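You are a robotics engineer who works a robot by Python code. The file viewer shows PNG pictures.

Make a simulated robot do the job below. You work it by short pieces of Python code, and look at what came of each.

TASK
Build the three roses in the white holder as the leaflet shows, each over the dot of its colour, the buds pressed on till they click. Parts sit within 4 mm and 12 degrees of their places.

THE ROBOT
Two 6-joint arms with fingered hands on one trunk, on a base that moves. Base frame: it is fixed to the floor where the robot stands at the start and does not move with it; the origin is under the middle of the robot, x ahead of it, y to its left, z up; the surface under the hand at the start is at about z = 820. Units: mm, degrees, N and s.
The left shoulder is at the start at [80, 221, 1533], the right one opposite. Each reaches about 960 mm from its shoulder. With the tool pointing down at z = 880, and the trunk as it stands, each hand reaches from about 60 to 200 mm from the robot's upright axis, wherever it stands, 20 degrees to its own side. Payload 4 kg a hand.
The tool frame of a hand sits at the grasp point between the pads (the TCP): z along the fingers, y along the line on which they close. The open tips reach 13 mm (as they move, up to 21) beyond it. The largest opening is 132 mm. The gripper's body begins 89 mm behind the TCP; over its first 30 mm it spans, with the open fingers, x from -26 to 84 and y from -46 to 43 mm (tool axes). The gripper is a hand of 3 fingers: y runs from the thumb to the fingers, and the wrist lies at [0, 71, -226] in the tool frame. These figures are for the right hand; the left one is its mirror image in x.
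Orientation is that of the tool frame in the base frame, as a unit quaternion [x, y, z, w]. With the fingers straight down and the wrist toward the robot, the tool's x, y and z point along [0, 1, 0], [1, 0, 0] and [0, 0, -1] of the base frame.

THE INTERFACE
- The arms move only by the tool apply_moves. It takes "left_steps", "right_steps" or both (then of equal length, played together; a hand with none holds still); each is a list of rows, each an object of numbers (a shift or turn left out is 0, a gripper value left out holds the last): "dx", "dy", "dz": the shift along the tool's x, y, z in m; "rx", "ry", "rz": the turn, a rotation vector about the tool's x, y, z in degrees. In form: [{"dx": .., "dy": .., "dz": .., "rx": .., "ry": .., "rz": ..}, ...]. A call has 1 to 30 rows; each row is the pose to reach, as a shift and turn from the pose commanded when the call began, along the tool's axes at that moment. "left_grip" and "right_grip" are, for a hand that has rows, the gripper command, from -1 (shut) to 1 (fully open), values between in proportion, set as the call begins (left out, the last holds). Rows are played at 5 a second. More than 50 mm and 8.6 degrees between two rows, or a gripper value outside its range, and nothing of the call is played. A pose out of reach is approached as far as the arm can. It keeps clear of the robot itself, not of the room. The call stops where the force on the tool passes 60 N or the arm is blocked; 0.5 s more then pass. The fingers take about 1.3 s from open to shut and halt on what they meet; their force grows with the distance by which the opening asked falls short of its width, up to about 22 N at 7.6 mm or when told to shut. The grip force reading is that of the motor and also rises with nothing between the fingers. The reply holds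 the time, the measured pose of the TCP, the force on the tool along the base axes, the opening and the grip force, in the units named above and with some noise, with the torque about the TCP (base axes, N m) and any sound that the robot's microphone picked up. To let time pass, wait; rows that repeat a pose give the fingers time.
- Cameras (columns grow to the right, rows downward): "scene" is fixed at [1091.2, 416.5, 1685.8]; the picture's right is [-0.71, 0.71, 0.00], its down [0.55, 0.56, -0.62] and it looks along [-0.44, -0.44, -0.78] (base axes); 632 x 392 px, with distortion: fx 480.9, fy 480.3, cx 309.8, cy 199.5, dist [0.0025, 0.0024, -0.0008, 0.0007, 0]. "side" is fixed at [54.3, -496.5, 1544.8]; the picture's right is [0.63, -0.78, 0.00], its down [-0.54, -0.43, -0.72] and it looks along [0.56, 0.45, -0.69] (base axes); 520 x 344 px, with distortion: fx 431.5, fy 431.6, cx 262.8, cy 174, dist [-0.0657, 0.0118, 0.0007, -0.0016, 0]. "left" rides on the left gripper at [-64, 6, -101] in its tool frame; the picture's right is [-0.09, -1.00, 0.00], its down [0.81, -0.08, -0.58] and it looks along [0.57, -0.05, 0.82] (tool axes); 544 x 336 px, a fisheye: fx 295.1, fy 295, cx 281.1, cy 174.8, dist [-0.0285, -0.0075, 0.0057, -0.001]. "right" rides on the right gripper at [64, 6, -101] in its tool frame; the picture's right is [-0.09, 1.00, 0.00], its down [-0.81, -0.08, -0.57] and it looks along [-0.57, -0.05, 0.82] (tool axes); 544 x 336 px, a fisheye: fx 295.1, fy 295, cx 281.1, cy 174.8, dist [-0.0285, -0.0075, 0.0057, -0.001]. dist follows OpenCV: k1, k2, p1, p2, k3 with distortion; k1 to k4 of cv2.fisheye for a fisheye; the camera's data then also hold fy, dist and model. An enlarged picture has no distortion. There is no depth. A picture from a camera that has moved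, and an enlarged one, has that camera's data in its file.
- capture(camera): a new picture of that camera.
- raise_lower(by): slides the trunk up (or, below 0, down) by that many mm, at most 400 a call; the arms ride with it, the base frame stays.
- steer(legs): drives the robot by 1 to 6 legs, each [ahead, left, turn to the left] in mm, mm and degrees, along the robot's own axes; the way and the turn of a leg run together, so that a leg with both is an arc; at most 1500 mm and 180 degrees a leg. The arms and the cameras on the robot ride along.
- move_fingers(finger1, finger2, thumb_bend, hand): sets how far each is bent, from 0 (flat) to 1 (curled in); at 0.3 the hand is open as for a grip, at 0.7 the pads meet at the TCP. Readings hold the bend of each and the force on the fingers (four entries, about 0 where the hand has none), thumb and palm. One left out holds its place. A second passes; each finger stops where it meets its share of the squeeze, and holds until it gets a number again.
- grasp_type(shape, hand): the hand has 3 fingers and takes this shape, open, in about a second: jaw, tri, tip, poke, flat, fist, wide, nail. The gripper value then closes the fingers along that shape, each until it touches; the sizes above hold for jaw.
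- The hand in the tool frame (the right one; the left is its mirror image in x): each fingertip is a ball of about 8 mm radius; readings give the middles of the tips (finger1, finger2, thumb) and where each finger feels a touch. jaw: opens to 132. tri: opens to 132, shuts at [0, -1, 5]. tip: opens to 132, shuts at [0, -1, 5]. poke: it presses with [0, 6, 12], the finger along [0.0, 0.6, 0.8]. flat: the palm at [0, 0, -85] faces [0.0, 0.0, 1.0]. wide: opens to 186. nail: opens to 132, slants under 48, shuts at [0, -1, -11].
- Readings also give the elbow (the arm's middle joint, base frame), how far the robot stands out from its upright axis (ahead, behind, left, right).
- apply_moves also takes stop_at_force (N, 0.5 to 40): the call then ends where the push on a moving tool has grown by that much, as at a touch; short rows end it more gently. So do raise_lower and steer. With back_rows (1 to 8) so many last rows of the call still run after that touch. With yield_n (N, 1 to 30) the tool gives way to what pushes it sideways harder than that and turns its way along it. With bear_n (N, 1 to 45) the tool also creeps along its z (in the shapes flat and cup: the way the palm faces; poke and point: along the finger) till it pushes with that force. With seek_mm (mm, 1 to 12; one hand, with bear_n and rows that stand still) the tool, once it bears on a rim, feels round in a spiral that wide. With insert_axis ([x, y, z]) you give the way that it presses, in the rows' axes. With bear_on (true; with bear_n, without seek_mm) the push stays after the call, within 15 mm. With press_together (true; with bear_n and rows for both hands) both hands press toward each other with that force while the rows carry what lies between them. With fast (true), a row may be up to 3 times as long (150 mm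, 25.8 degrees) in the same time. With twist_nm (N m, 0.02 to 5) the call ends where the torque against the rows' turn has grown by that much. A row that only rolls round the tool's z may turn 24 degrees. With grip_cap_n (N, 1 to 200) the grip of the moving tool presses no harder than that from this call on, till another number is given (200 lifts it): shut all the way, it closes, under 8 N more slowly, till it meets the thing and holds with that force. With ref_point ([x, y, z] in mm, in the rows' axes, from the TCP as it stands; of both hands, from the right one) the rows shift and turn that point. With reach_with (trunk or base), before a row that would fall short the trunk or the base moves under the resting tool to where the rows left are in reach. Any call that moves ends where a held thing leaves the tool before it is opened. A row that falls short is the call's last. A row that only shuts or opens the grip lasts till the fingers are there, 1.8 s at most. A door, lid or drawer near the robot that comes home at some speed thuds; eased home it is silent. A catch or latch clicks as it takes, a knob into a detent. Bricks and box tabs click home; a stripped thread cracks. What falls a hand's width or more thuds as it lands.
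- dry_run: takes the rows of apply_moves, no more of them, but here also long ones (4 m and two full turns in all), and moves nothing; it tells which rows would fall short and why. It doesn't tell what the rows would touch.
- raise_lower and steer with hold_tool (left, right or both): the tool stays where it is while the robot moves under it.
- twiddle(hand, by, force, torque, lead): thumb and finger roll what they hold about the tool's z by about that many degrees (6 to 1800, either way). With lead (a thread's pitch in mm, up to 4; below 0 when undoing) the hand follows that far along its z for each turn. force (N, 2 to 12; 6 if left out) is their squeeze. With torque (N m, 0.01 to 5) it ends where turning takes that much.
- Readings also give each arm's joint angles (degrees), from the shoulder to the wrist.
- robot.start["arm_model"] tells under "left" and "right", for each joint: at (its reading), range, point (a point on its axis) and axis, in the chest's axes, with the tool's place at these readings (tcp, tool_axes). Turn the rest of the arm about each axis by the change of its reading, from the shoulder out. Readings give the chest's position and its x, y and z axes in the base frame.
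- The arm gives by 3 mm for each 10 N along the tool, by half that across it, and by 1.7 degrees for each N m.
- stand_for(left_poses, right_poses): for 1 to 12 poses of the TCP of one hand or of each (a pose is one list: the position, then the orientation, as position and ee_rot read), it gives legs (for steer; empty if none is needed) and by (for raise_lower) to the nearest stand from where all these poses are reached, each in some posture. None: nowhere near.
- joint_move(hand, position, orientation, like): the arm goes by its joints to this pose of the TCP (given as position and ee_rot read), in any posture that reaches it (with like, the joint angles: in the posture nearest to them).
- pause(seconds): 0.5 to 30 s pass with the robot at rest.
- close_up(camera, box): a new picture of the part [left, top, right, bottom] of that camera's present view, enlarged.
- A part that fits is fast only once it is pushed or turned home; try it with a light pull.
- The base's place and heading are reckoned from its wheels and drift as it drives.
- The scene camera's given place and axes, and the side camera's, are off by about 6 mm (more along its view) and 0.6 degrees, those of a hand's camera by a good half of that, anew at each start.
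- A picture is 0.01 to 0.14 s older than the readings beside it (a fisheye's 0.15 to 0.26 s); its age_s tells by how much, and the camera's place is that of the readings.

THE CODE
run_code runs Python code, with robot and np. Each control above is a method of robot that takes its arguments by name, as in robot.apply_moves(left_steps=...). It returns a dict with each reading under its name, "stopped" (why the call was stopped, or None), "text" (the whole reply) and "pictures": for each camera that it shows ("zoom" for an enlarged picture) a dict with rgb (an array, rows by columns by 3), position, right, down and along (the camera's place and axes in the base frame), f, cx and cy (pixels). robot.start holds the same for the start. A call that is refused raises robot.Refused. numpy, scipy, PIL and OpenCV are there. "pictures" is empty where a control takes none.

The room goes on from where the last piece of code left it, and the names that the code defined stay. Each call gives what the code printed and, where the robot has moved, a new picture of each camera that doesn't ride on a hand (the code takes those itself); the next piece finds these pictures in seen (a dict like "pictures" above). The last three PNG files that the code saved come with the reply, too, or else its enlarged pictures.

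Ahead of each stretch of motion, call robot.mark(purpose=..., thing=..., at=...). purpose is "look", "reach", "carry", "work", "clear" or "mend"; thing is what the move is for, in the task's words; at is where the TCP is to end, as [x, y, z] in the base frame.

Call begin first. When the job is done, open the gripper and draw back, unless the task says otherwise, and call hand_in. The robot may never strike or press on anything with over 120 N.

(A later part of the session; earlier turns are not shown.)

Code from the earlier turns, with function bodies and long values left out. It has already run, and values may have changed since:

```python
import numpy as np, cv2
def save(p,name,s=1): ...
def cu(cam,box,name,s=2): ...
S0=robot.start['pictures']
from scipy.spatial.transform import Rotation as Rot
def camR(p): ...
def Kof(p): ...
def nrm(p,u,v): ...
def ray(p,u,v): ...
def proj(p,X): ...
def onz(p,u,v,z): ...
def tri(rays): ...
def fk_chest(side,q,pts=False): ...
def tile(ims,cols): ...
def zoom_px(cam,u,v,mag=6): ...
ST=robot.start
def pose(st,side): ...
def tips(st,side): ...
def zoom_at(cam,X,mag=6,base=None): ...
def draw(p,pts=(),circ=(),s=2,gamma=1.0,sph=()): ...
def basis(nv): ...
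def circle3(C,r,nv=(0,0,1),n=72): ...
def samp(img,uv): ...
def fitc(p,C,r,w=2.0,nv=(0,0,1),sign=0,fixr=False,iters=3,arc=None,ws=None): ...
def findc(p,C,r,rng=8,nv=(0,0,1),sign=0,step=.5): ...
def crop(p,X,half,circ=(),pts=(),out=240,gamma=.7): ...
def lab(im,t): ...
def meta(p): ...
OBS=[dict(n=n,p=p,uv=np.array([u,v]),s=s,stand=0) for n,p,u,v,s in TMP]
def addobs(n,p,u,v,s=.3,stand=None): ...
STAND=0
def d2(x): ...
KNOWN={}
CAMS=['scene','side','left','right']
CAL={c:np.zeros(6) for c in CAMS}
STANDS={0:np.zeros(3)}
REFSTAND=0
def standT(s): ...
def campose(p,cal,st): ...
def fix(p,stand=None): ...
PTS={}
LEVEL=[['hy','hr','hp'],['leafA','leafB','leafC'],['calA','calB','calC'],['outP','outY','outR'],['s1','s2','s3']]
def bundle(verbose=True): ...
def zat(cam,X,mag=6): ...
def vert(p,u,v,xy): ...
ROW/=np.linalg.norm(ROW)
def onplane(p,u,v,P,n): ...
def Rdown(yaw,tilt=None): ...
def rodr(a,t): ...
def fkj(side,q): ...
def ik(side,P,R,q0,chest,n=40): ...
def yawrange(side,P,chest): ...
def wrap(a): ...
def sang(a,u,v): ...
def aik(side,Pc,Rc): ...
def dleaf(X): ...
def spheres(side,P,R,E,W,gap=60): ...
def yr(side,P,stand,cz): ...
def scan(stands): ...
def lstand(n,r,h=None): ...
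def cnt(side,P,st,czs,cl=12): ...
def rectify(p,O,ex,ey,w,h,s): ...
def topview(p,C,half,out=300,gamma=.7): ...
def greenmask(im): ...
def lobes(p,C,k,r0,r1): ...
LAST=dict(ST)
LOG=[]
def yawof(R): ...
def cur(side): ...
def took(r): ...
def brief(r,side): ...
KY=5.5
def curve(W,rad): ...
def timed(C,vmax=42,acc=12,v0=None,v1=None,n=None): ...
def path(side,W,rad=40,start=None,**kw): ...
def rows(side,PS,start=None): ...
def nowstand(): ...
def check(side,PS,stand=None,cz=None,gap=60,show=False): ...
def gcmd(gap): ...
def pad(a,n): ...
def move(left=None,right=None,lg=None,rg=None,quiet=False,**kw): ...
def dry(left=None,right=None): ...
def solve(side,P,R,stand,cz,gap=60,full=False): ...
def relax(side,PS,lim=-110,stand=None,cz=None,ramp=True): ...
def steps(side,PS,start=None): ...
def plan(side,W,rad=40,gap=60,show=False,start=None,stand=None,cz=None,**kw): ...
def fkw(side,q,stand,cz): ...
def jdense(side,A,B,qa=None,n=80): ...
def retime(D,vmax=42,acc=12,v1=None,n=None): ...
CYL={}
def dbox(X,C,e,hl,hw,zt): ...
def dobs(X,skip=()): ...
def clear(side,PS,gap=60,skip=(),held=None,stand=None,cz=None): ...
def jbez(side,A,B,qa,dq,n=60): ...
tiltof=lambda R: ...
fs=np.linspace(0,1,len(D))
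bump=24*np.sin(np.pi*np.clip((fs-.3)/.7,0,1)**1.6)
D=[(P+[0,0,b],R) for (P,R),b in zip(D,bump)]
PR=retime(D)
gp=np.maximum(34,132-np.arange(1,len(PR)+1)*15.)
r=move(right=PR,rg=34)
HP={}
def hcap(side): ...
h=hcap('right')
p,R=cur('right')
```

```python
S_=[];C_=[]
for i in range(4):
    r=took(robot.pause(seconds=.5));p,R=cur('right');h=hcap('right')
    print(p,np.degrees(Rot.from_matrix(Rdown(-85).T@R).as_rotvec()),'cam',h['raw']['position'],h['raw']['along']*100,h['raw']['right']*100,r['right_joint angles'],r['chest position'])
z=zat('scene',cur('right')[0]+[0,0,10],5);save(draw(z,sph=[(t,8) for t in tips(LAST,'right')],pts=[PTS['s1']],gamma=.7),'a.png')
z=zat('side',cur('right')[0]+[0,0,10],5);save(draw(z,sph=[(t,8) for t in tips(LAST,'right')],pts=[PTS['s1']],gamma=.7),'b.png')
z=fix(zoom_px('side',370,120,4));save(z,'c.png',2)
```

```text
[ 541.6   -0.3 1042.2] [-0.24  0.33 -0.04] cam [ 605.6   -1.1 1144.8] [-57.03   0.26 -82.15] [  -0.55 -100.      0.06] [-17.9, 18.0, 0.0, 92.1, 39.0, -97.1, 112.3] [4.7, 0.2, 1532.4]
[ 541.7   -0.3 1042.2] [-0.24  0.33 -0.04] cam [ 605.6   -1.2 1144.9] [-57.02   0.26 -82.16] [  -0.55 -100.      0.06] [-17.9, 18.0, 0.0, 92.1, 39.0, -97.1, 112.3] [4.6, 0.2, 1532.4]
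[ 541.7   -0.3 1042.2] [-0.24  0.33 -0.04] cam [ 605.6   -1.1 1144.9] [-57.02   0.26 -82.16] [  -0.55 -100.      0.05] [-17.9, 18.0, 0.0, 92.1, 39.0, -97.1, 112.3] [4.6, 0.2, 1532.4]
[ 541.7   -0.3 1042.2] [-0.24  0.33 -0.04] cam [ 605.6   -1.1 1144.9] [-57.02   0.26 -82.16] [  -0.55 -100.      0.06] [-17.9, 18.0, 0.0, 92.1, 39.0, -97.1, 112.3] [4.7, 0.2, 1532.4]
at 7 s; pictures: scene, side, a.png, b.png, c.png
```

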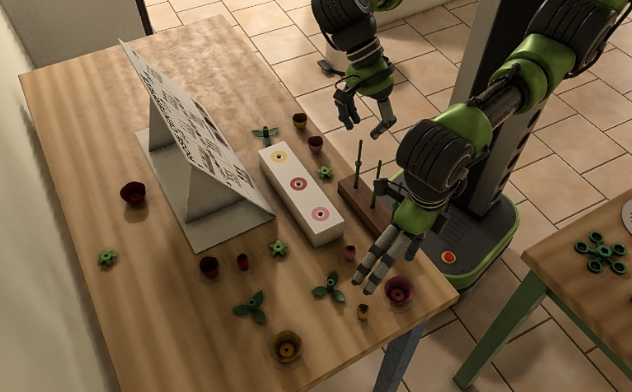

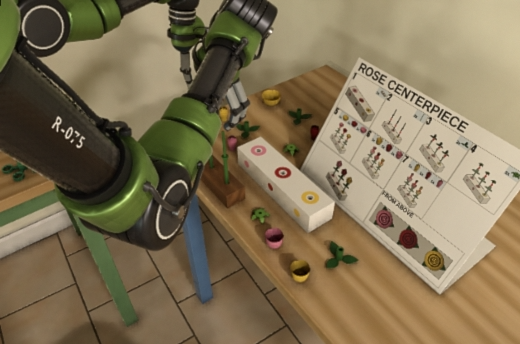

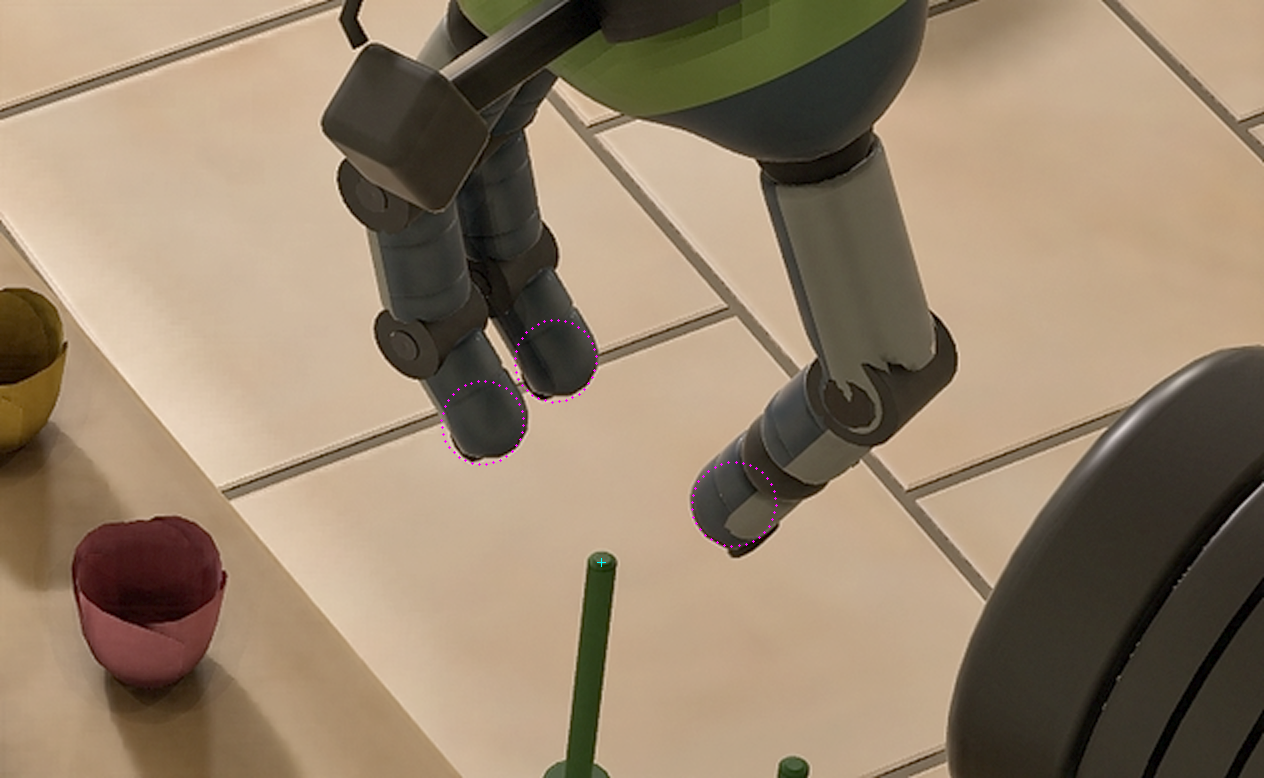

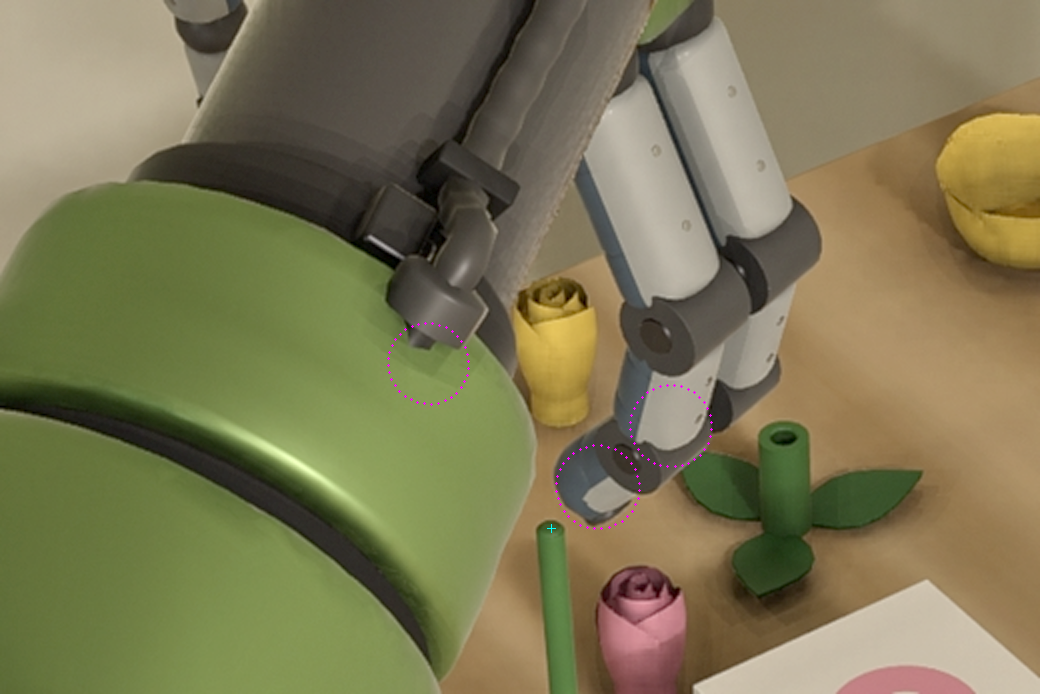

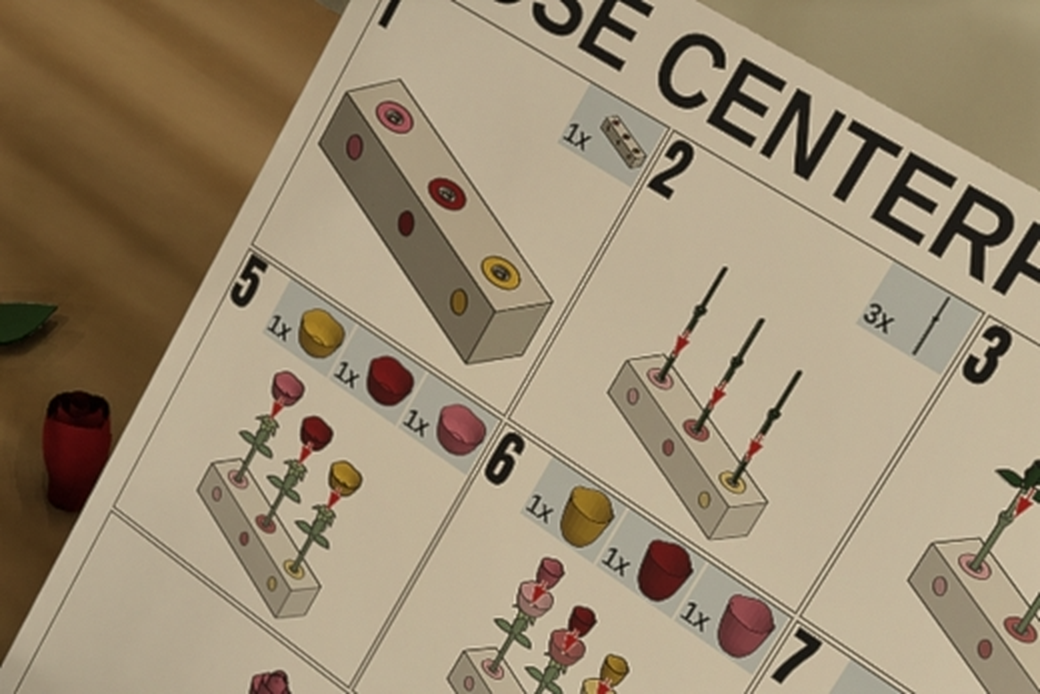

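```python
FEAT={'h':(18.8,0),'leaf':(6.75,0),'cal':(11.3,0),'out':(3.5,1),'col':(7.3,0)}
def featof(n):
    for k in('leaf','cal','out','col','h'):
        if n.startswith(k): return FEAT[k]
def zhand(side,X,half=30):
    h=HP[side];u,v=proj(h,X);d=np.linalg.norm(np.array(X)-h['position']);w=max(half*295/d,28)
    if not(4<u<540 and 4<v<332): return None
    box=[int(max(0,u-w)),int(max(0,v-w)),int(min(544,u+w)),int(min(336,v+w))]
    z=robot.close_up(camera=side,box=box)['pictures']['zoom'];z['cam']=side;return fix(z)
def zany(cam,X,half=30): return zhand(cam,X,half) if cam in('left','right') else zat(cam,X)
PEND=[]
def observe(cam,names,rng=4,s=.25):
    ims=[];PEND.clear()
    for n in names:
        r0,sg=featof(n);X=PTS[n]
        if n.startswith(('leaf','cal')): r0,sg=3.5,1
        z=zany(cam,X,r0+12)
        if z is None: print(n,'out of view');continue
        C=findc(z,X,r0,rng,sign=sg);C,r,e=fitc(z,C,r0,1.2,sign=sg)
        print(n,cam,'offset',C-X,'r %.2f e %.2f'%(r,e));PEND.append((n,z['raw'],*proj(z,C),s));ims.append(lab(crop(z,C,max(12,r*1.3),circ=[(C,r)],pts=[X],out=200),n+' '+cam))
    return ims
def accept(skip=()):
    for n,p,u,v,s in PEND:
        if n not in skip: addobs(n,p,u,v,s)
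    PEND.clear()
h=hcap('right');p,R=cur('right')
for nm,(u,v,x) in dict(tPIP=(222,437,12),fPIP=(910,330,23),fDIP=(777,235,22)).items(): print(nm,R.T@(onplane(h,d2(u),d2(v),p+R[:,0]*x,R[:,0])-p))
for i,n in enumerate(('s1','s2','s3')): PTS['col%d'%(i+1)]=np.r_[PTS[n][:2],940.6]
ims=observe('right',['hy','calA','leafA','col1','col2','col3']);accept()
for n in('s1','s2','s3'): z=zhand('right',PTS[n],10);ims.append(crop(z,PTS[n],8,pts=[PTS[n]],out=200))
ims+=observe('scene',['col1','col2']);
save(tile(ims,6),'a.png')
```

```text
tPIP [ 12.   -54.2  -46.93]
fPIP [ 23.    46.59 -47.09]
fDIP [ 22.    37.35 -14.64]
hy right offset [ 3.61 -0.1   0.  ] r 19.07 e 0.04
calA right offset [2.85 0.46 0.  ] r 3.56 e 0.02
leafA right offset [ 4.34 -1.69  0.  ] r 4.00 e 0.10
col1 right offset [1.31 1.45 0.  ] r 7.50 e 0.04
col2 right offset [1.08 2.17 0.  ] r 7.49 e 0.04
col3 right offset [0.73 2.96 0.  ] r 7.49 e 0.07
col1 scene offset [-0.91 -0.69  0.  ] r 7.18 e 0.09
col2 scene offset [-0.68 -0.32  0.  ] r 7.72 e 0.15
at 7 s; pictures: a.png
```

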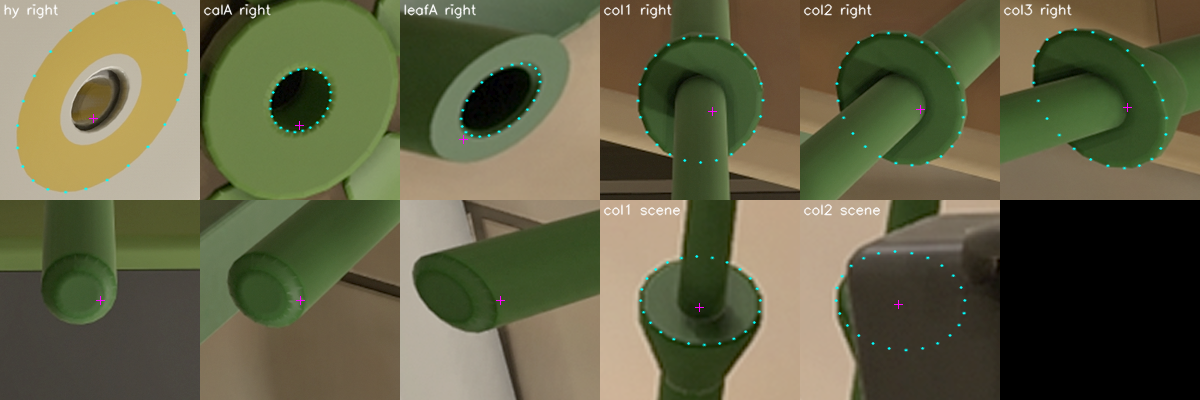

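```python
accept(skip=('col2',));ims=[]
for n in('s1','s2','s3'):
    z=zhand('right',PTS[n],10);C=findc(z,PTS[n],3,4);C,r,e=fitc(z,C,3,.6,ws=[.6,.4]);print(n,C-PTS[n],r,e);ims.append(crop(z,C,8,circ=[(C,r)],out=200));addobs(n,z['raw'],*proj(z,C),.35)
def ballfit(z,X,r=8,rng=3,fixr=False,arc=None):
    nv=X-z['position'];C,rr,e=fitc(z,X,r,nv=nv,ws=[2.5,1.5,.8],fixr=fixr,arc=arc);return C,rr,e
tp=tips(LAST,'right')
for cam in('right','scene'):
    for i,X in enumerate(tp):
        z=zany(cam,X,16);ims.append(crop(z,X,14,circ=[(X,8,X-z['position'])],out=200))
LEVEL.append(['col1','col2','col3'])
bundle(2);save(tile(ims,6),'a.png')
```

```text
s1 [0.98 1.69 0.  ] 3.030000696744105 0.022235706601551893
s2 [0.84 2.5  0.  ] 2.987262033936534 0.01930014640251193
s3 [0.55 3.27 0.  ] 3.0013793927830115 0.01810474656418434
scene [-0.31 -0.21  0.26 -5.98 -2.28 -3.06] +- [0.11 0.11 0.1  1.9  1.92 2.13]
side [-0.14  0.07 -0.09  0.64 -5.35  1.07] +- [0.1  0.11 0.1  1.9  1.55 2.32]
left [ 0.04 -0.02 -0.03 -0.39 -0.74  0.08] +- [0.23 0.24 0.24 2.03 1.47 3.84]
right [-0.18 -0.47  0.2  -0.19  1.05  0.49] +- [0.16 0.13 0.1  0.74 0.74 0.85]
calA [ 540.12 -100.2   834.13] +- [0.54 0.47 0.98]
calB [762.56 -21.82 834.2 ] +- [0.42 0.49 0.99]
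calC [1029.12 -259.31  834.13] +- [0.83 1.36 1.  ]
col1 [544.56  -0.72 942.21] +- [0.58 0.53 1.03]
col2 [560.41  61.88 942.21] +- [0.56 0.55 1.04]
col3 [576.33 124.51 942.21] +- [0.57 0.75 1.04]
hp [661.69   2.9  877.14] +- [0.39 0.41 0.87]
hr [636.47 -88.46 877.18] +- [0.41 0.43 0.87]
hy [ 611.45 -179.85  877.17] +- [0.47 0.51 0.87]
leafA [ 553.36 -294.75  851.85] +- [0.66 0.69 0.99]
leafB [752.46 119.25 851.83] +- [0.49 0.49 0.99]
leafC [888.85  43.17 851.86] +- [0.6  0.64 1.01]
outP [667.23 222.06 823.02] +- [2.48 1.2  5.13]
outR [ 897.56 -360.39  823.02] +- [1.36 4.73 5.13]
outY [898.89 148.41 823.02] +- [1.26 1.64 5.13]
s1 [ 544.28   -0.73 1007.38] +- [0.55 0.55 0.73]
s2 [ 560.16   62.21 1007.37] +- [0.54 0.54 0.74]
s3 [ 576.17  125.03 1007.38] +- [0.56 0.59 0.74]
cost 9.7 46
at 7 s; pictures: a.png
```

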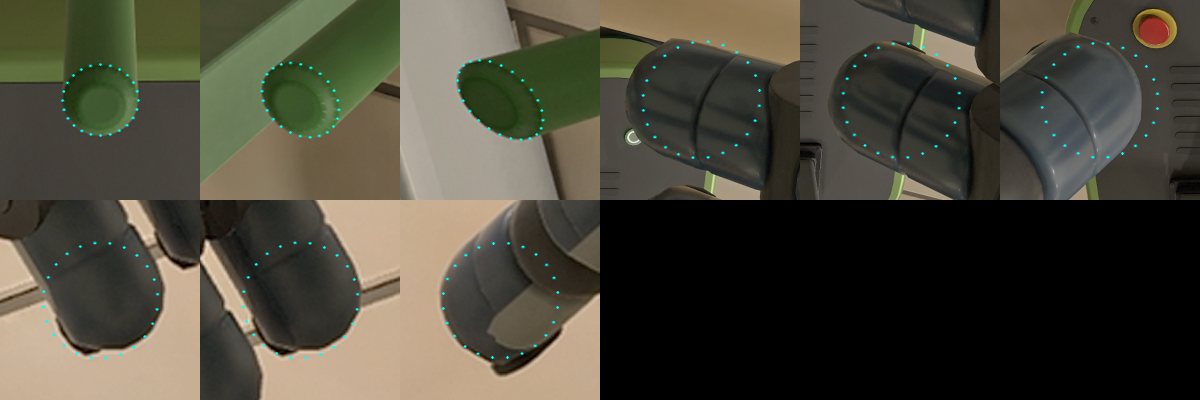

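```python
def camtool(side,praw,st):
    p,R=pose(st,side);return R.T@(praw['position']-p),R.T@camR(praw)
for pr,st,s in((S0['right'],ST,'right'),(HP['right']['raw'],LAST,'right'),(S0['left'],ST,'left'),(hcap('left')['raw'],LAST,'left')):
    t,Rc=camtool(s,pr,st);print(s,t,(Rc.T*100).ravel(),st[s+'_position'],pr['position'])
ims=[];h=hcap('right')
for cam in('right','scene'):
    for i,X in enumerate(tp):
        z=zany(cam,X,16);ims.append(crop(z,X,14,circ=[(X,8,X-z['position'])],out=300))
save(tile(ims,3),'a.png');print(LAST['text'])
```

```text
right [  64.54    7.86 -100.12] [ -9.1   99.58  -0.04 -81.37  -7.46 -57.64 -57.4   -5.21  81.72] [652.5, -271.5, 985.5] [ 660.5 -207.1 1085.7]
right [  64.18    6.85 -102.3 ] [ -9.34  99.56   0.31 -81.46  -7.46 -57.53 -57.25  -5.62  81.8 ] [541.7, -0.3, 1042.2] [ 605.6   -1.1 1144.9]
left [ -64.8     7.61 -101.49] [ -9.19 -99.58  -0.07  81.47  -7.47 -57.51  57.26  -5.34  81.81] [728.4, 220.9, 1002.3] [ 686.4  156.1 1095. ]
left [ -64.56    7.58 -101.54] [ -9.24 -99.57  -0.06  81.56  -7.54 -57.37  57.12  -5.35  81.91] [728.3, 221.3, 1002.2] [ 686.4  156.6 1094.9]
t: 6.6
left_position: [728.3, 221.3, 1002.2]
left_ee_rot: [0.685, 0.685, 0.175, 0.174]
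left_force: [-1.1, 0.3, -0.9]
left_mean force: [-0.07, 0.15, 0.25]
left_torque: [0.03, 0.0, 0.01]
left_finger_gap: 132.1
left_gripper_force: 0.0
left_shape: jaw
left_bend: [0.3, 0.3, 0.3]
left_finger forces: [0.0, 0.1, 0.0, 0.1, 0.0, 0.0]
left_fingertips: [[-12.8, 74.1, 4.6], [11.9, 74.2, 4.2], [0.1, -74.5, 4.3]]
left_joint angles: [0.0, 36.9, 0.0, 56.3, 0.0, -104.4, 0.0]
left_elbow: [333.2, 220.9, 1255.5]
right_position: [541.7, -0.3, 1042.2]
right_ee_rot: [0.999, 0.044, 0.003, 0.002]
right_force: [0.4, 0.2, -0.1]
right_mean force: [0.41, 0.14, -0.56]
right_torque: [-0.01, 0.03, -0.02]
right_finger_gap: 34.7
right_gripper_force: 0.2
right_shape: jaw
right_bend: [0.6, 0.6, 0.59]
right_finger forces: [0.0, 0.0, 0.1, 0.1, 0.1, 0.0]
right_fingertips: [[11.4, 25.6, 5.3], [-12.1, 25.3, 5.4], [-0.3, -25.9, 3.7]]
right_joint angles: [-17.9, 18.0, 0.0, 92.1, 39.0, -97.1, 112.3]
right_elbow: [223.0, -175.6, 1186.9]
trunk travel left (down, up): [-786.0, 54.0]
robot x, y, heading: [-0.3, -0.3, -0.1]
stands out: [807.0, 290.0, 293.0, 310.0]
chest position: [4.7, 0.2, 1532.4]
chest axes: [[1.0, 0.0, -0.0032], [0.0, 1.0, -0.0004], [0.0032, 0.0004, 1.0]]
at 7 s; pictures: a.png
```

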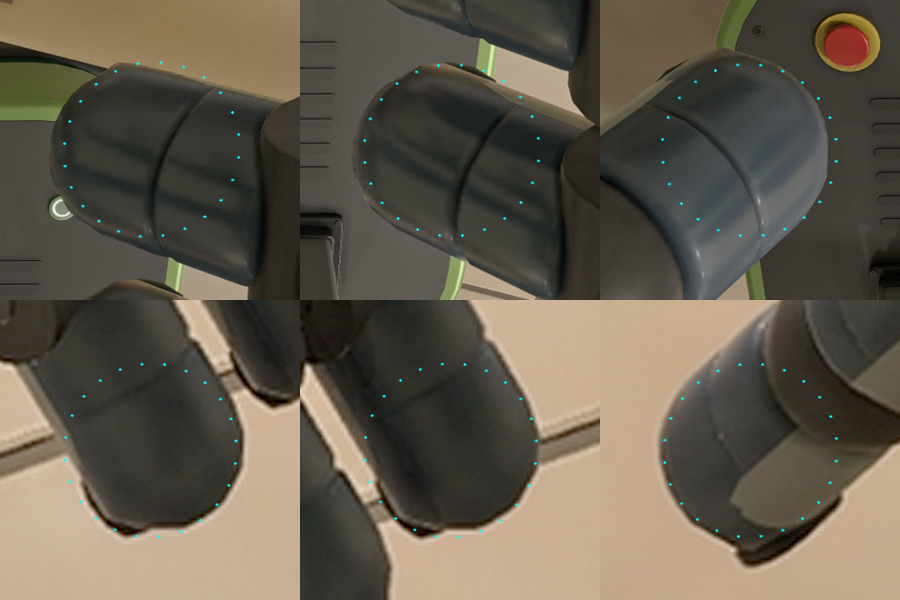

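```python
def spheres(side,P,R,E,W,gap=60):
    sx=1 if side=='right' else -1;h=gap/2+8;k=(h-25)/49
    loc=[([0,0,-112],42),([0,30,-165],45),([sx*68,6,-112],22),([sx*45,6,-125],16),([0,-45,-140],25),([0,-28,-98],20),([12,24,-95],16),([-12,24,-95],16)]
    for x in(12,-12): loc+=[([x,h,5],8.5),([x,37+k*33,-15],10.5),([x,42+k*26,-31],10.5),([x,47+k*17,-47],13),([x,37+k*8,-70],12)]
    loc+=[([0,-h,4],8.5),([0,-37-k*34,-13],10),([0,-46-k*26,-30],11),([0,-54-k*17,-47],14),([0,-44-k*8,-70],13)]
    C=[P+R@np.array(c,float) for c,_ in loc]+[W]+[W+(E-W)*t for t in(.15,.3,.45,.6,.8,1)]
    return np.array(C),np.array([r for _,r in loc]+[66,55,50,48,50,58,68])
def plan(side,W,rad=40,gap=60,show=False,start=None,stand=None,cz=None,skip=(),held=None,**kw):
    PS=path(side,W,rad,start=start,**kw);check(side,PS,gap=gap,show=show,stand=stand,cz=cz)
    print('   clear',clear(side,PS,gap,skip,held,stand,cz),'steps %.0f %.1f'%steps(side,PS,start));return PS
G=np.r_[PTS['col1'][:2],945.3]-1.5*Rdown(-70)[:,1]
PR=plan('right',[(*G[:2],1000,-70),(*G,-70)],rad=30,gap=26,skip=('s1',),vmax=30)
robot.mark(purpose='reach',thing='first stem',at=list(G))
r=move(right=PR,rg=26)
CT={'left':[],'right':[]}
def look(side):
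    h=hcap(side);t,Rc=camtool(side,h['raw'],LAST);CT[side].append((t,Rc));print('cam in tool',t);return h
h=look('right');tp=tips(LAST,'right');print(LAST['right_fingertips'])
ims=observe('right',['hy','calA','col1','col2','leafA'])
save(tile(ims,6),'b.png')
z=zhand('right',PTS['col1'],35);a=crop(z,PTS['col1'],32,circ=[(t,8,t-z['position']) for t in tp]+[(PTS['col1'],7.5)],out=600)
z=zat('scene',PTS['col1']);b=crop(z,PTS['col1'],32,circ=[(t,8,t-z['position']) for t in tp]+[(PTS['col1'],7.5)],out=600)
save(tile([a,b],2),'a.png')
```

```text
right rows 8 joint margin 16@3 leaflet 191@7 max dq 6 end q [-18.  21.   0.  71.  40. -93.  90.]
   clear [('s2', (17, 5)), ('rack', (71, 7)), ('s3', (71, 5)), ('holder', (75, 7))] steps 22 4.7
right t 8.5 stop: None | p [542.3  -0.3 948. ] yaw -70.3 tilt 0.16 F [-0.9, 0.1, -0.3] gap 26.1 grip 0.0 ff [0.1, 0.0, 0.0, 0.0, 0.0, 0.1] q [-17.7, 20.0, 0.0, 73.2, 40.1, -93.8, 90.4] cz 1532.4
   > right joints allow a turn about the tool's z of: [70.0, -40.0]
cam in tool [  65.78    5.74 -101.22]
[[11.9, 20.9, 5.2], [-12.0, 21.7, 4.7], [-0.1, -21.7, 3.9]]
hy right offset [0.05 2.55 0.  ] r 18.61 e 0.03
calA right offset [0.97 1.28 0.  ] r 3.50 e 0.01
col1 right offset [1.67 0.32 0.  ] r 7.18 e 0.03
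col2 right offset [ 1.31 -1.18  0.  ] r 7.19 e 0.03
leafA right offset [0.75 3.2  0.  ] r 4.05 e 0.05
at 9 s; pictures: scene, side, b.png, a.png
```

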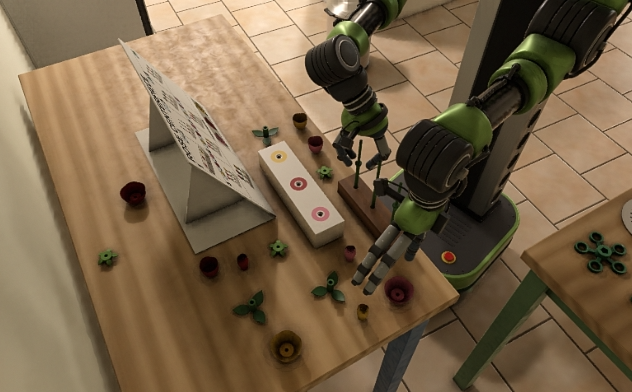

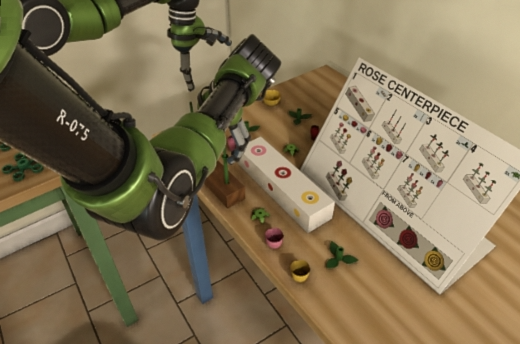

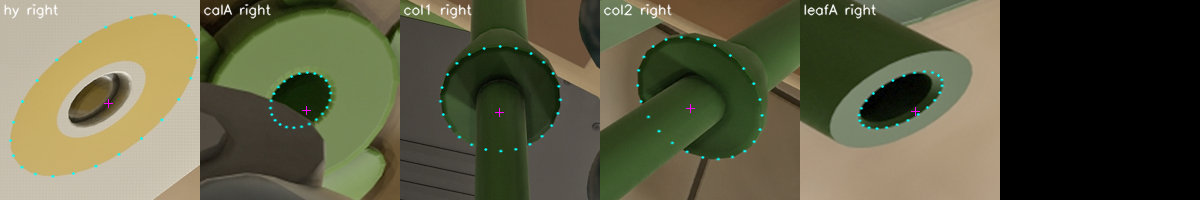

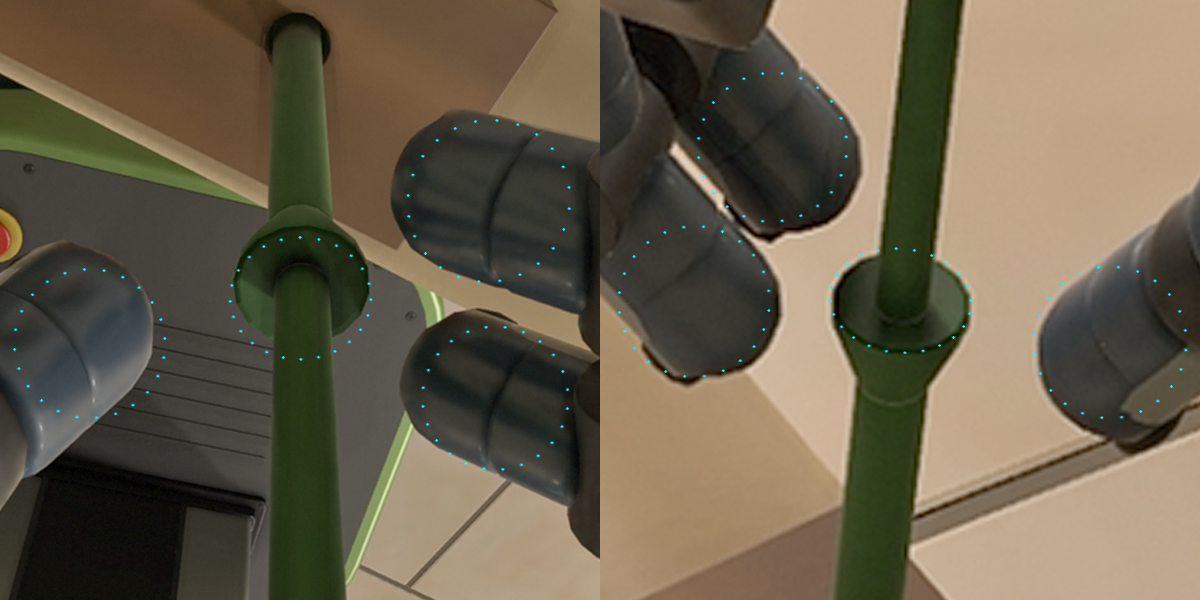

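```python
accept();bundle(2)
ims=[]
for cam in('right','scene'):
    if cam=='right': hcap('right')
    z=zany(cam,PTS['col1'],35);ims.append(crop(z,PTS['col1'],32,circ=[(t,8,t-z['position']) for t in tp]+[(PTS['col1'],7.25)],out=600))
save(tile(ims,2),'a.png')
```

```text
scene [-0.4  -0.19  0.44 -5.9  -3.47 -7.86] +- [0.11 0.11 0.09 1.94 1.92 1.87]
side [-0.27  0.2   0.05 -2.21 -6.01 -6.02] +- [0.1  0.1  0.1  1.82 1.61 1.78]
left [ 0.02 -0.01 -0.02 -0.24 -0.44  0.05] +- [0.23 0.24 0.24 2.02 1.47 3.84]
right [-0.12 -0.56  0.35 -0.73  2.62  0.15] +- [0.1  0.11 0.08 0.58 0.57 0.75]
calA [ 538.61 -100.31  832.17] +- [0.41 0.42 0.87]
calB [762.48 -22.33 832.26] +- [0.42 0.48 0.87]
calC [1030.13 -262.63  832.17] +- [0.8  1.2  0.88]
col1 [543.06  -0.32 940.43] +- [0.5  0.51 1.03]
col2 [559.32  62.93 940.41] +- [0.51 0.55 1.04]
col3 [575.46 126.87 940.43] +- [0.55 0.68 1.04]
hp [661.1    3.01 875.62] +- [0.36 0.4  0.79]
hr [635.52 -88.83 875.65] +- [0.35 0.39 0.79]
hy [ 610.12 -180.75  875.64] +- [0.39 0.41 0.79]
leafA [ 551.32 -296.28  850.01] +- [0.56 0.54 0.88]
leafB [752.67 119.71 850.  ] +- [0.5  0.52 0.88]
leafC [889.66  42.57 850.  ] +- [0.59 0.65 0.89]
outP [666.66 223.18 819.7 ] +- [2.48 1.18 5.13]
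outR [ 897.12 -364.98  819.7 ] +- [1.36 4.68 5.13]
outY [899.83 148.17 819.7 ] +- [1.25 1.65 5.13]
s1 [ 542.96   -0.04 1007.13] +- [0.46 0.51 0.73]
s2 [ 559.15   63.31 1007.13] +- [0.49 0.52 0.74]
s3 [ 575.47  126.49 1007.15] +- [0.55 0.57 0.74]
  resid leafA right [-0.7  -0.06]
  resid col2 right [-0.6   0.13]
cost 30.5 51
at 9 s; pictures: a.png
```

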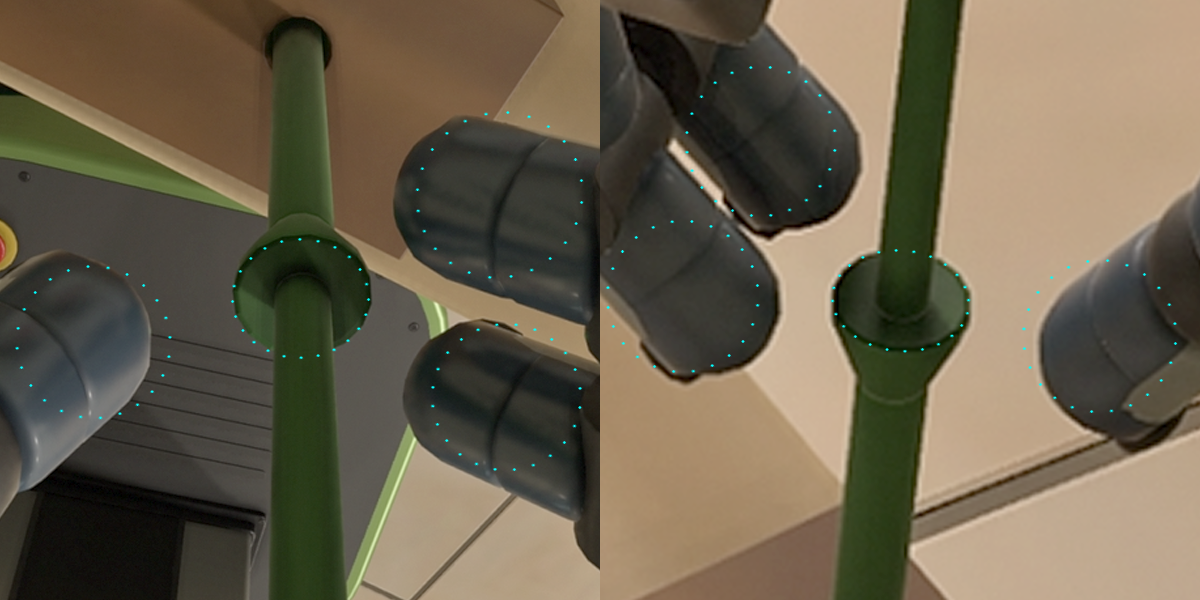

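```python
from scipy.sparse import lil_matrix
MT={'right':np.array([64.4,6.4,-101.2]),'left':np.array([-64.4,6.4,-101.2])}
def _orth(M): U,_,V=np.linalg.svd(M);return U@V
MR={'right':_orth(np.array([[-.0923,.9957,.001],[-.8149,-.0749,-.575],[-.5725,-.0538,.818]]).T),'left':_orth(np.array([[-.0923,-.9957,-.001],[.8149,-.0749,-.575],[.5725,-.0538,.818]]).T)}
STOPS={}  # key -> dict(side,P,R,stand,x)
def skey(p): return (p['cam'],)+tuple(np.round(p['position'],1))
def newstop(side,praw,st,stand):
    k=skey(dict(praw,cam=side))
    for kk,s in STOPS.items():
        if kk[0]==side and s['stand']==stand and np.linalg.norm(np.array(kk[1:])-k[1:])<.35 and abs(s['t']-st['t'])<8: ALIAS[k]=kk;return kk
    p,R=pose(st,side);Rc=camR(praw)@MR[side].T;Rm=Rot.from_matrix([R,Rc]).mean().as_matrix()
    STOPS[k]=dict(side=side,P=(p+praw['position']-Rm@MT[side])/2,R=Rm,stand=stand,x=np.zeros(6),t=st['t'],read=p,camp=praw['position']-Rm@MT[side]);ALIAS[k]=k;return k
ALIAS={}
newstop('right',S0['right'],ST,0);newstop('left',S0['left'],ST,0)
k1=[o['p'] for o in OBS if o['p']['cam']=='right' and o['n']=='s1'][0];newstop('right',k1,LOG[4],0);CURSTOP={'right':newstop('right',HP['right']['raw'],LAST,0)}
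def rv(v): return cv2.Rodrigues(np.radians(np.array(v,float)))[0]
def toolpose(k,x=None,st=None):
    s=STOPS[k];x=s['x'] if x is None else x;Q,t=standT(STANDS[s['stand']] if st is None else st)
    return Q@(s['P']+x[3:])+t,Q@rv(x[:3])@s['R']
def campose2(cam,praw,cal,tp=None):
    if tp is None: R=camR(praw);o=np.array(praw['position'],float)
    else: R=tp[1]@MR[cam];o=tp[0]+tp[1]@MT[cam]
    return o+R@cal[3:],R@rv(cal[:3])
def fix(p,stand=None):
    raw=p.get('raw') or meta(p);c=raw['cam'];o,R=campose2(c,raw,CAL[c],toolpose(ALIAS[skey(raw)]) if c in MT else None);q=dict(p);q['raw']=raw
    q.update(position=o,right=R[:,0],down=R[:,1],along=R[:,2]);return q
def hcap(side):
    p=robot.capture(camera=side)['pictures'][side];p['cam']=side;CURSTOP[side]=newstop(side,p,LAST,STAND);HP[side]=fix(p);return HP[side]
ks=list(STOPS)
for o in OBS:
    if o['n'] in KNOWN and 'loc' not in o:
        side='left' if o['n'][1]=='l' else 'right';p,R=pose(ST,side);o['loc']=R.T@(KNOWN[o['n']]-p);o['on']=ks[1] if side=='left' else ks[0]
SIGP,SIGA=.55,.1
def bundle(verbose=1,only=None):
    """only: list of stop keys -> resection alone"""
    obs=OBS if only is None else [o for o in OBS if o.get('on') in only or (o['p']['cam'] in MT and ALIAS[skey(o['p'])] in only)]
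    for o in obs:
        if 'nv' not in o: d=nrm(o['p'],*o['uv']);o['nv']=d/np.linalg.norm(d);o['B']=np.array(basis(o['nv'])[:2])
        o['k']=ALIAS[skey(o['p'])] if o['p']['cam'] in MT else None
    V={}
    if only is None:
        for c in CAMS: V['c',c]=CAL[c]
        for k in STANDS:
            if k!=REFSTAND: V['b',k]=STANDS[k]
        for n in sorted({o['n'] for o in obs if 'loc' not in o}): V['p',n]=PTS[n]
    for k in ({o['k'] for o in obs}|{o.get('on') for o in obs})-{None}:
        if only is None or k in only: V['s',k]=STOPS[k]['x']
    idx={};j=0
    for k,v in V.items(): idx[k]=slice(j,j+len(v));j+=len(v)
    x0=np.concatenate(list(V.values())).astype(float);P0={n:PTS[n].copy() for n in PTS}
    def get(x,k,d): return x[idx[k]] if k in idx else d
    def terms(x):
        cal={c:get(x,('c',c),CAL[c]) for c in CAMS};tp={};cp={}
        def TP(k):
            if k not in tp: b=STOPS[k]['stand'];tp[k]=toolpose(k,get(x,('s',k),STOPS[k]['x']),get(x,('b',b),STANDS[b]))
            return tp[k]
        out=[]
        for o in obs:
            c=o['p']['cam'];dep=[('c',c)];ck=(c,o['k'])
            if ck not in cp: cp[ck]=campose2(c,o['p'],cal[c],TP(o['k']) if o['k'] else None)
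            if o['k']: dep+=[('s',o['k']),('b',STOPS[o['k']]['stand'])]
            if 'loc' in o: P,R=TP(o['on']);X=P+R@o['loc'];dep+=[('s',o['on']),('b',STOPS[o['on']]['stand'])]
            else: X=get(x,('p',o['n']),PTS[o['n']]);dep.append(('p',o['n']))
            out.append((o['B']@(cp[ck][1].T@(X-cp[ck][0]))/o['s'],dep))
        for k in V:
            v=x[idx[k]]
            if k[0]=='c': f=1 if k[1] in('scene','side') else .55;out.append((v/(np.array([.45,.45,.45,4,4,7])*f),[k]))
            elif k[0]=='b': out.append((v/np.array([30,30,3]),[k]))
            elif k[0]=='s': out.append((v/np.array([SIGA]*3+[SIGP]*3),[k]))
            else: out.append(((v-P0[k[1]])/300,[k]))
        if only is None:
            for g in LEVEL:
                g=[('p',n) for n in g if ('p',n) in idx]
                for n in g[1:]: out.append((np.array([(x[idx[n]][2]-x[idx[g[0]]][2])/.15]),[n,g[0]]))
        return out
    T0=terms(x0);m=sum(len(r) for r,_ in T0);Sp=np.zeros((m,j),bool);i=0
    for r,dep in T0:
        for k in dep:
            if k in idx: Sp[i:i+len(r),idx[k]]=True
        i+=len(r)
    f=lambda x:np.concatenate([r for r,_ in terms(x)])
    groups=[]
    for col in range(j):
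        for g in groups:
            if not(g[0]&Sp[:,col]).any(): g[0]|=Sp[:,col];g[1].append(col);break
        else: groups.append([Sp[:,col].copy(),[col]])
    x=x0.copy()
    for it in range(7):
        r=f(x);J=np.zeros((m,j))
        for _,cols in groups:
            d=np.zeros(j);d[cols]=1e-3;dr=(f(x+d)-r)/1e-3
            for c in cols: J[Sp[:,c],c]=dr[Sp[:,c]]
        w=1/np.sqrt(1+(r/2.5)**2);H=J.T@(J*w[:,None]);dx=-np.linalg.solve(H,J.T@(w*r));x+=dx
        if np.abs(dx).max()<.01: break
    sg=np.sqrt(np.diag(np.linalg.inv(H)))
    for k in V:
        v=x[idx[k]].copy()
        if k[0]=='c': CAL[k[1]]=v
        elif k[0]=='b': STANDS[k[1]]=v
        elif k[0]=='s': STOPS[k[1]]['x']=v
        else: PTS[k[1]]=v
        if verbose>1 or (verbose and (k[0] in'cb' or only)): print(k[1],v,'+-',sg[idx[k]])
    for o,(r,_) in zip(obs,terms(x)):
        if np.linalg.norm(r)>2.5: print('  resid',o['n'],o['p']['cam'],r*o['s'])
    if verbose: print('chi2 %.1f dof %d'%((f(x)**2).sum(),m-j))
    for s in HP: HP[s]=fix(HP[s])
def TP(side): return toolpose(CURSTOP[side])
def balls(side,cams,which=(0,1,2),s=.5):
    P,R=TP(side);L=np.array(LAST[side+'_fingertips']);ims=[];out=[]
    for cam in cams:
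        for i in which:
            X=P+R@L[i];z=zany(cam,X,16)
            if z is None: continue
            nv=X-z['position'];a,b,_=basis(nv);t=R@np.array([0,-.62 if i<2 else .62,.78]);an=np.degrees(np.arctan2(t@b,t@a))
            t2=R@np.array([0,-1. if i<2 else 1.,0]);an=an+.4*wrap(np.degrees(np.arctan2(t2@b,t2@a))-an)
            C,r,e=fitc(z,X,8.1,nv=nv,ws=[3,1.5,.8],fixr=True,arc=(an-75,an+75))
            out.append(dict(n='ball%d'%i,p=z['raw'],uv=proj(z,C),s=s,stand=STAND,loc=L[i],on=CURSTOP[side]))
            print(cam,i,'off',R.T@(C-X),'e %.2f'%e);ims.append(lab(crop(z,C,13,circ=[(C,8.1,nv)],out=200),'%s %d'%(cam,i)))
    return out,ims
bundle(1);hcap('right');bo,ims=balls('right',['right','scene']);save(tile(ims,6),'a.png')
```

```text
scene [-0.23 -0.18  0.2  -6.73 -0.97 -2.19] +- [0.11 0.11 0.1  1.92 1.92 2.29]
side [-0.08  0.02 -0.11  1.88 -3.42  1.13] +- [0.1  0.11 0.1  1.95 1.61 2.48]
left [ 0.06 -0.03 -0.04 -0.61 -1.18  0.12] +- [0.23 0.24 0.24 2.03 1.48 3.85]
right [-0.22 -0.39  0.17  0.41  1.51  0.07] +- [0.14 0.12 0.12 0.73 0.75 0.91]
chi2 25.0 dof 114
Traceback (most recent call last):
  File "code32", line 121, in <module>
    bundle(1);hcap('right');bo,ims=balls('right',['right','scene']);save(tile(ims,6),'a.png')
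    ~~~~~~^^^
  File "code32", line 107, in bundle
    for s in HP: HP[s]=fix(HP[s])
                       ~~~^^^^^^^
  File "code32", line 26, in fix
    raw=p.get('raw') or meta(p);c=raw['cam'];o,R=campose2(c,raw,CAL[c],toolpose(ALIAS[skey(raw)]) if c in MT else None);q=dict(p);q['raw']=raw
                                                                                ~~~~~^^^^^^^^^^^
KeyError: ('left', np.float64(686.4), np.float64(156.6), np.float64(1094.9))
at 9 s; pictures: none, as the robot has not moved
```

```python
HP.pop('left');hcap('right');bo,ims=balls('right',['right','scene']);save(tile(ims,6),'a.png')
```

```text
right 0 off [-0.43 -0.47 -0.14] e 0.04
right 1 off [ 0.11 -1.23  0.25] e 0.04
right 2 off [0.08 0.05 0.06] e 0.09
scene 0 off [ 0.1  -0.48  0.23] e 0.10
scene 1 off [ 0.65 -1.2   0.95] e 0.09
scene 2 off [ 1.16 -0.2   1.07] e 0.14
at 9 s; pictures: a.png
```

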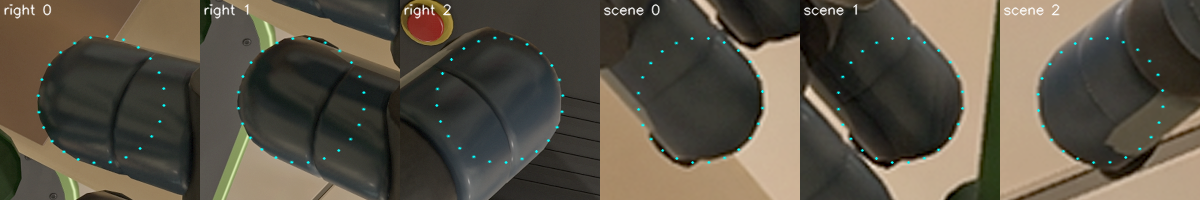

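```python
OBS+=bo
ims=observe('scene',['col1']);accept()
bundle(2)
P,R=TP('right');print('true',P,yawof(R),tiltof(R),'collar in tool',R.T@(PTS['col1']-P))
for k,s in STOPS.items(): print(s['side'],'true',toolpose(k)[0],'read',s['read'],'cam',s['camp'])
```

```text
col1 scene offset [0.34 0.53 0.  ] r 7.47 e 0.09
scene [-0.2  -0.18  0.13 -7.07 -0.86 -2.79] +- [0.11 0.11 0.1  1.9  1.89 2.11]
side [-0.05 -0.03 -0.14  3.02 -3.63  0.97] +- [0.1  0.11 0.1  1.82 1.59 2.16]
left [ 0.05 -0.03 -0.04 -0.57 -1.1   0.11] +- [0.23 0.24 0.24 2.03 1.48 3.85]
right [-0.29 -0.37  0.13  0.8   1.65 -1.04] +- [0.14 0.12 0.1  0.38 0.39 0.72]
calA [ 540.03 -101.23  834.5 ] +- [0.54 0.48 0.88]
calB [762.52 -22.26 834.57] +- [0.55 0.57 0.88]
calC [1029.3  -258.68  834.5 ] +- [1.04 1.4  0.89]
col1 [544.21  -1.89 941.69] +- [0.56 0.44 0.84]
col2 [560.13  60.89 941.68] +- [0.55 0.52 0.86]
col3 [575.95 123.9  941.69] +- [0.62 0.75 0.86]
hp [661.62   2.17 877.4 ] +- [0.48 0.45 0.77]
hr [636.47 -89.27 877.42] +- [0.48 0.48 0.77]
hy [ 611.47 -180.76  877.42] +- [0.51 0.56 0.77]
leafA [ 553.46 -295.73  852.26] +- [0.67 0.75 0.88]
leafB [752.29 118.78 852.24] +- [0.6  0.57 0.88]
leafC [888.8   43.03 852.26] +- [0.74 0.73 0.9 ]
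outP [667.12 221.47 824.07] +- [2.53 1.24 5.13]
outR [ 898.1  -359.53  824.07] +- [1.44 4.76 5.13]
outY [898.75 148.41 824.07] +- [1.34 1.7  5.13]
s1 [ 544.22   -1.86 1007.49] +- [0.54 0.47 0.63]
s2 [ 560.05   61.17 1007.48] +- [0.55 0.49 0.63]
s3 [ 576.01  124.08 1007.5 ] +- [0.59 0.57 0.63]
('right', np.float64(660.5), np.float64(-207.1), np.float64(1085.7)) [ 0.01 -0.02  0.    0.44 -0.22  0.09] +- [0.1  0.09 0.1  0.5  0.5  0.49]
('left', np.float64(686.4), np.float64(156.1), np.float64(1095.0)) [-0.01 -0.    0.01 -0.09  0.02  0.  ] +- [0.1  0.1  0.1  0.49 0.49 0.51]
('right', np.float64(605.6), np.float64(-1.1), np.float64(1144.9)) [ 0.11  0.03 -0.07 -0.16  0.01 -0.8 ] +- [0.08 0.09 0.08 0.39 0.38 0.45]
('right', np.float64(606.4), np.float64(16.3), np.float64(1049.1)) [-0.05 -0.   -0.   -0.33  0.28  0.58] +- [0.08 0.09 0.08 0.38 0.36 0.43]
chi2 39.8 dof 128
true [542.5    0.42 948.61] -70.25197453447139 0.15800609207286753 collar in tool [0.85 2.76 6.92]
right true [ 653.72 -271.7   985.08] read [ 652.5 -271.5  985.5] cam [ 654.06 -271.45  984.47]
left true [ 728.78  220.73 1002.73] read [ 728.4  220.9 1002.3] cam [ 729.34  220.51 1003.15]
right true [ 541.44   -0.45 1041.96] read [ 541.7   -0.3 1042.2] cam [ 541.5    -0.62 1043.31]
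right true [542.5    0.42 948.61] read [542.3  -0.3 948. ] cam [543.35   0.59 948.07]
at 9 s; pictures: 162_zoom.png
```

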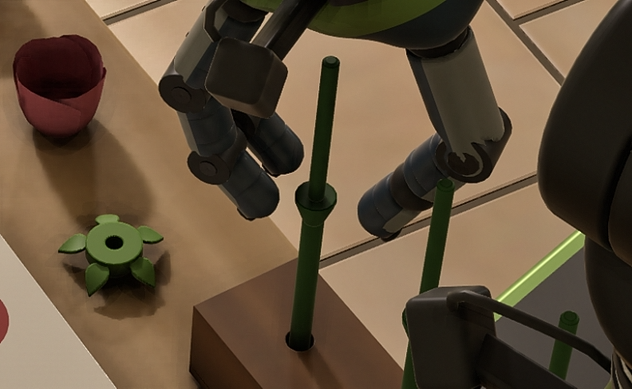

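```python
def nudge(side,d,n=2,gap=None,**kw):
    """shift by the base-frame vector d from the commanded pose"""
    P,R=TP(side) if side in CURSTOP else cur(side);t=R.T@np.array(d,float)/1000
    a={side+'_steps':[dict(dx=float(t[0]*f),dy=float(t[1]*f),dz=float(t[2]*f)) for f in np.arange(1,n+1)/n]}
    if gap is not None: a[side+'_grip']=gcmd(gap)
    r=took(robot.apply_moves(**a,**kw));brief(r,side);return r
def locate(side,names,cams=(),rng=4):
    hcap(side);ims=observe(side,names,rng);accept()
    if cams: bo,im2=balls(side,cams);OBS.extend(bo);ims+=im2
    bundle(0,only=[CURSTOP[side]]);P,R=TP(side);print('true',P,'yaw %.2f tilt %.2f'%(yawof(R),tiltof(R)),'x',STOPS[CURSTOP[side]]['x']);return ims
P0,R0=TP('right');d=R0@[.85,.55,3.8]
nudge('right',d)
ims=locate('right',['hy','col1','col2','leafA'],['scene'])
P,R=TP('right');print('moved',P-P0,'asked',d,'collar in tool',R.T@(PTS['col1']-P));save(tile(ims,7),'a.png')
```

```text
right t 9.3 stop: None | p [543.7   0.4 943.3] yaw -70.3 tilt 0.16 F [0.1, -0.2, 0.0] gap 26.1 grip 0.2 ff [0.1, 0.0, 0.1, 0.1, 0.1, 0.1] q [-17.7, 20.2, 0.0, 72.1, 40.0, -93.1, 89.8] cz 1532.4
   > right joints allow a turn about the tool's z of: [70.0, -40.0]
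hy right offset [ 0.94 -0.06  0.  ] r 18.88 e 0.03
col1 right offset [0.89 0.02 0.  ] r 7.41 e 0.04
col2 right offset [0.84 0.14 0.  ] r 7.38 e 0.04
leafA right offset [ 1.14 -0.19  0.  ] r 4.10 e 0.03
scene 0 off [-0.89  0.3  -0.86] e 0.11
scene 1 off [-0.35 -0.35 -0.21] e 0.09
scene 2 off [-0.02  0.73 -0.2 ] e 0.15
true [543.11   0.23 943.3 ] yaw -70.30 tilt 0.17 x [ 0.05  0.02 -0.06 -0.74 -0.16  0.08]
moved [ 0.61 -0.19 -5.31] asked [ 0.98 -0.23 -3.8 ] collar in tool [0.33 2.37 1.61]
at 9 s; pictures: scene, side, a.png
```

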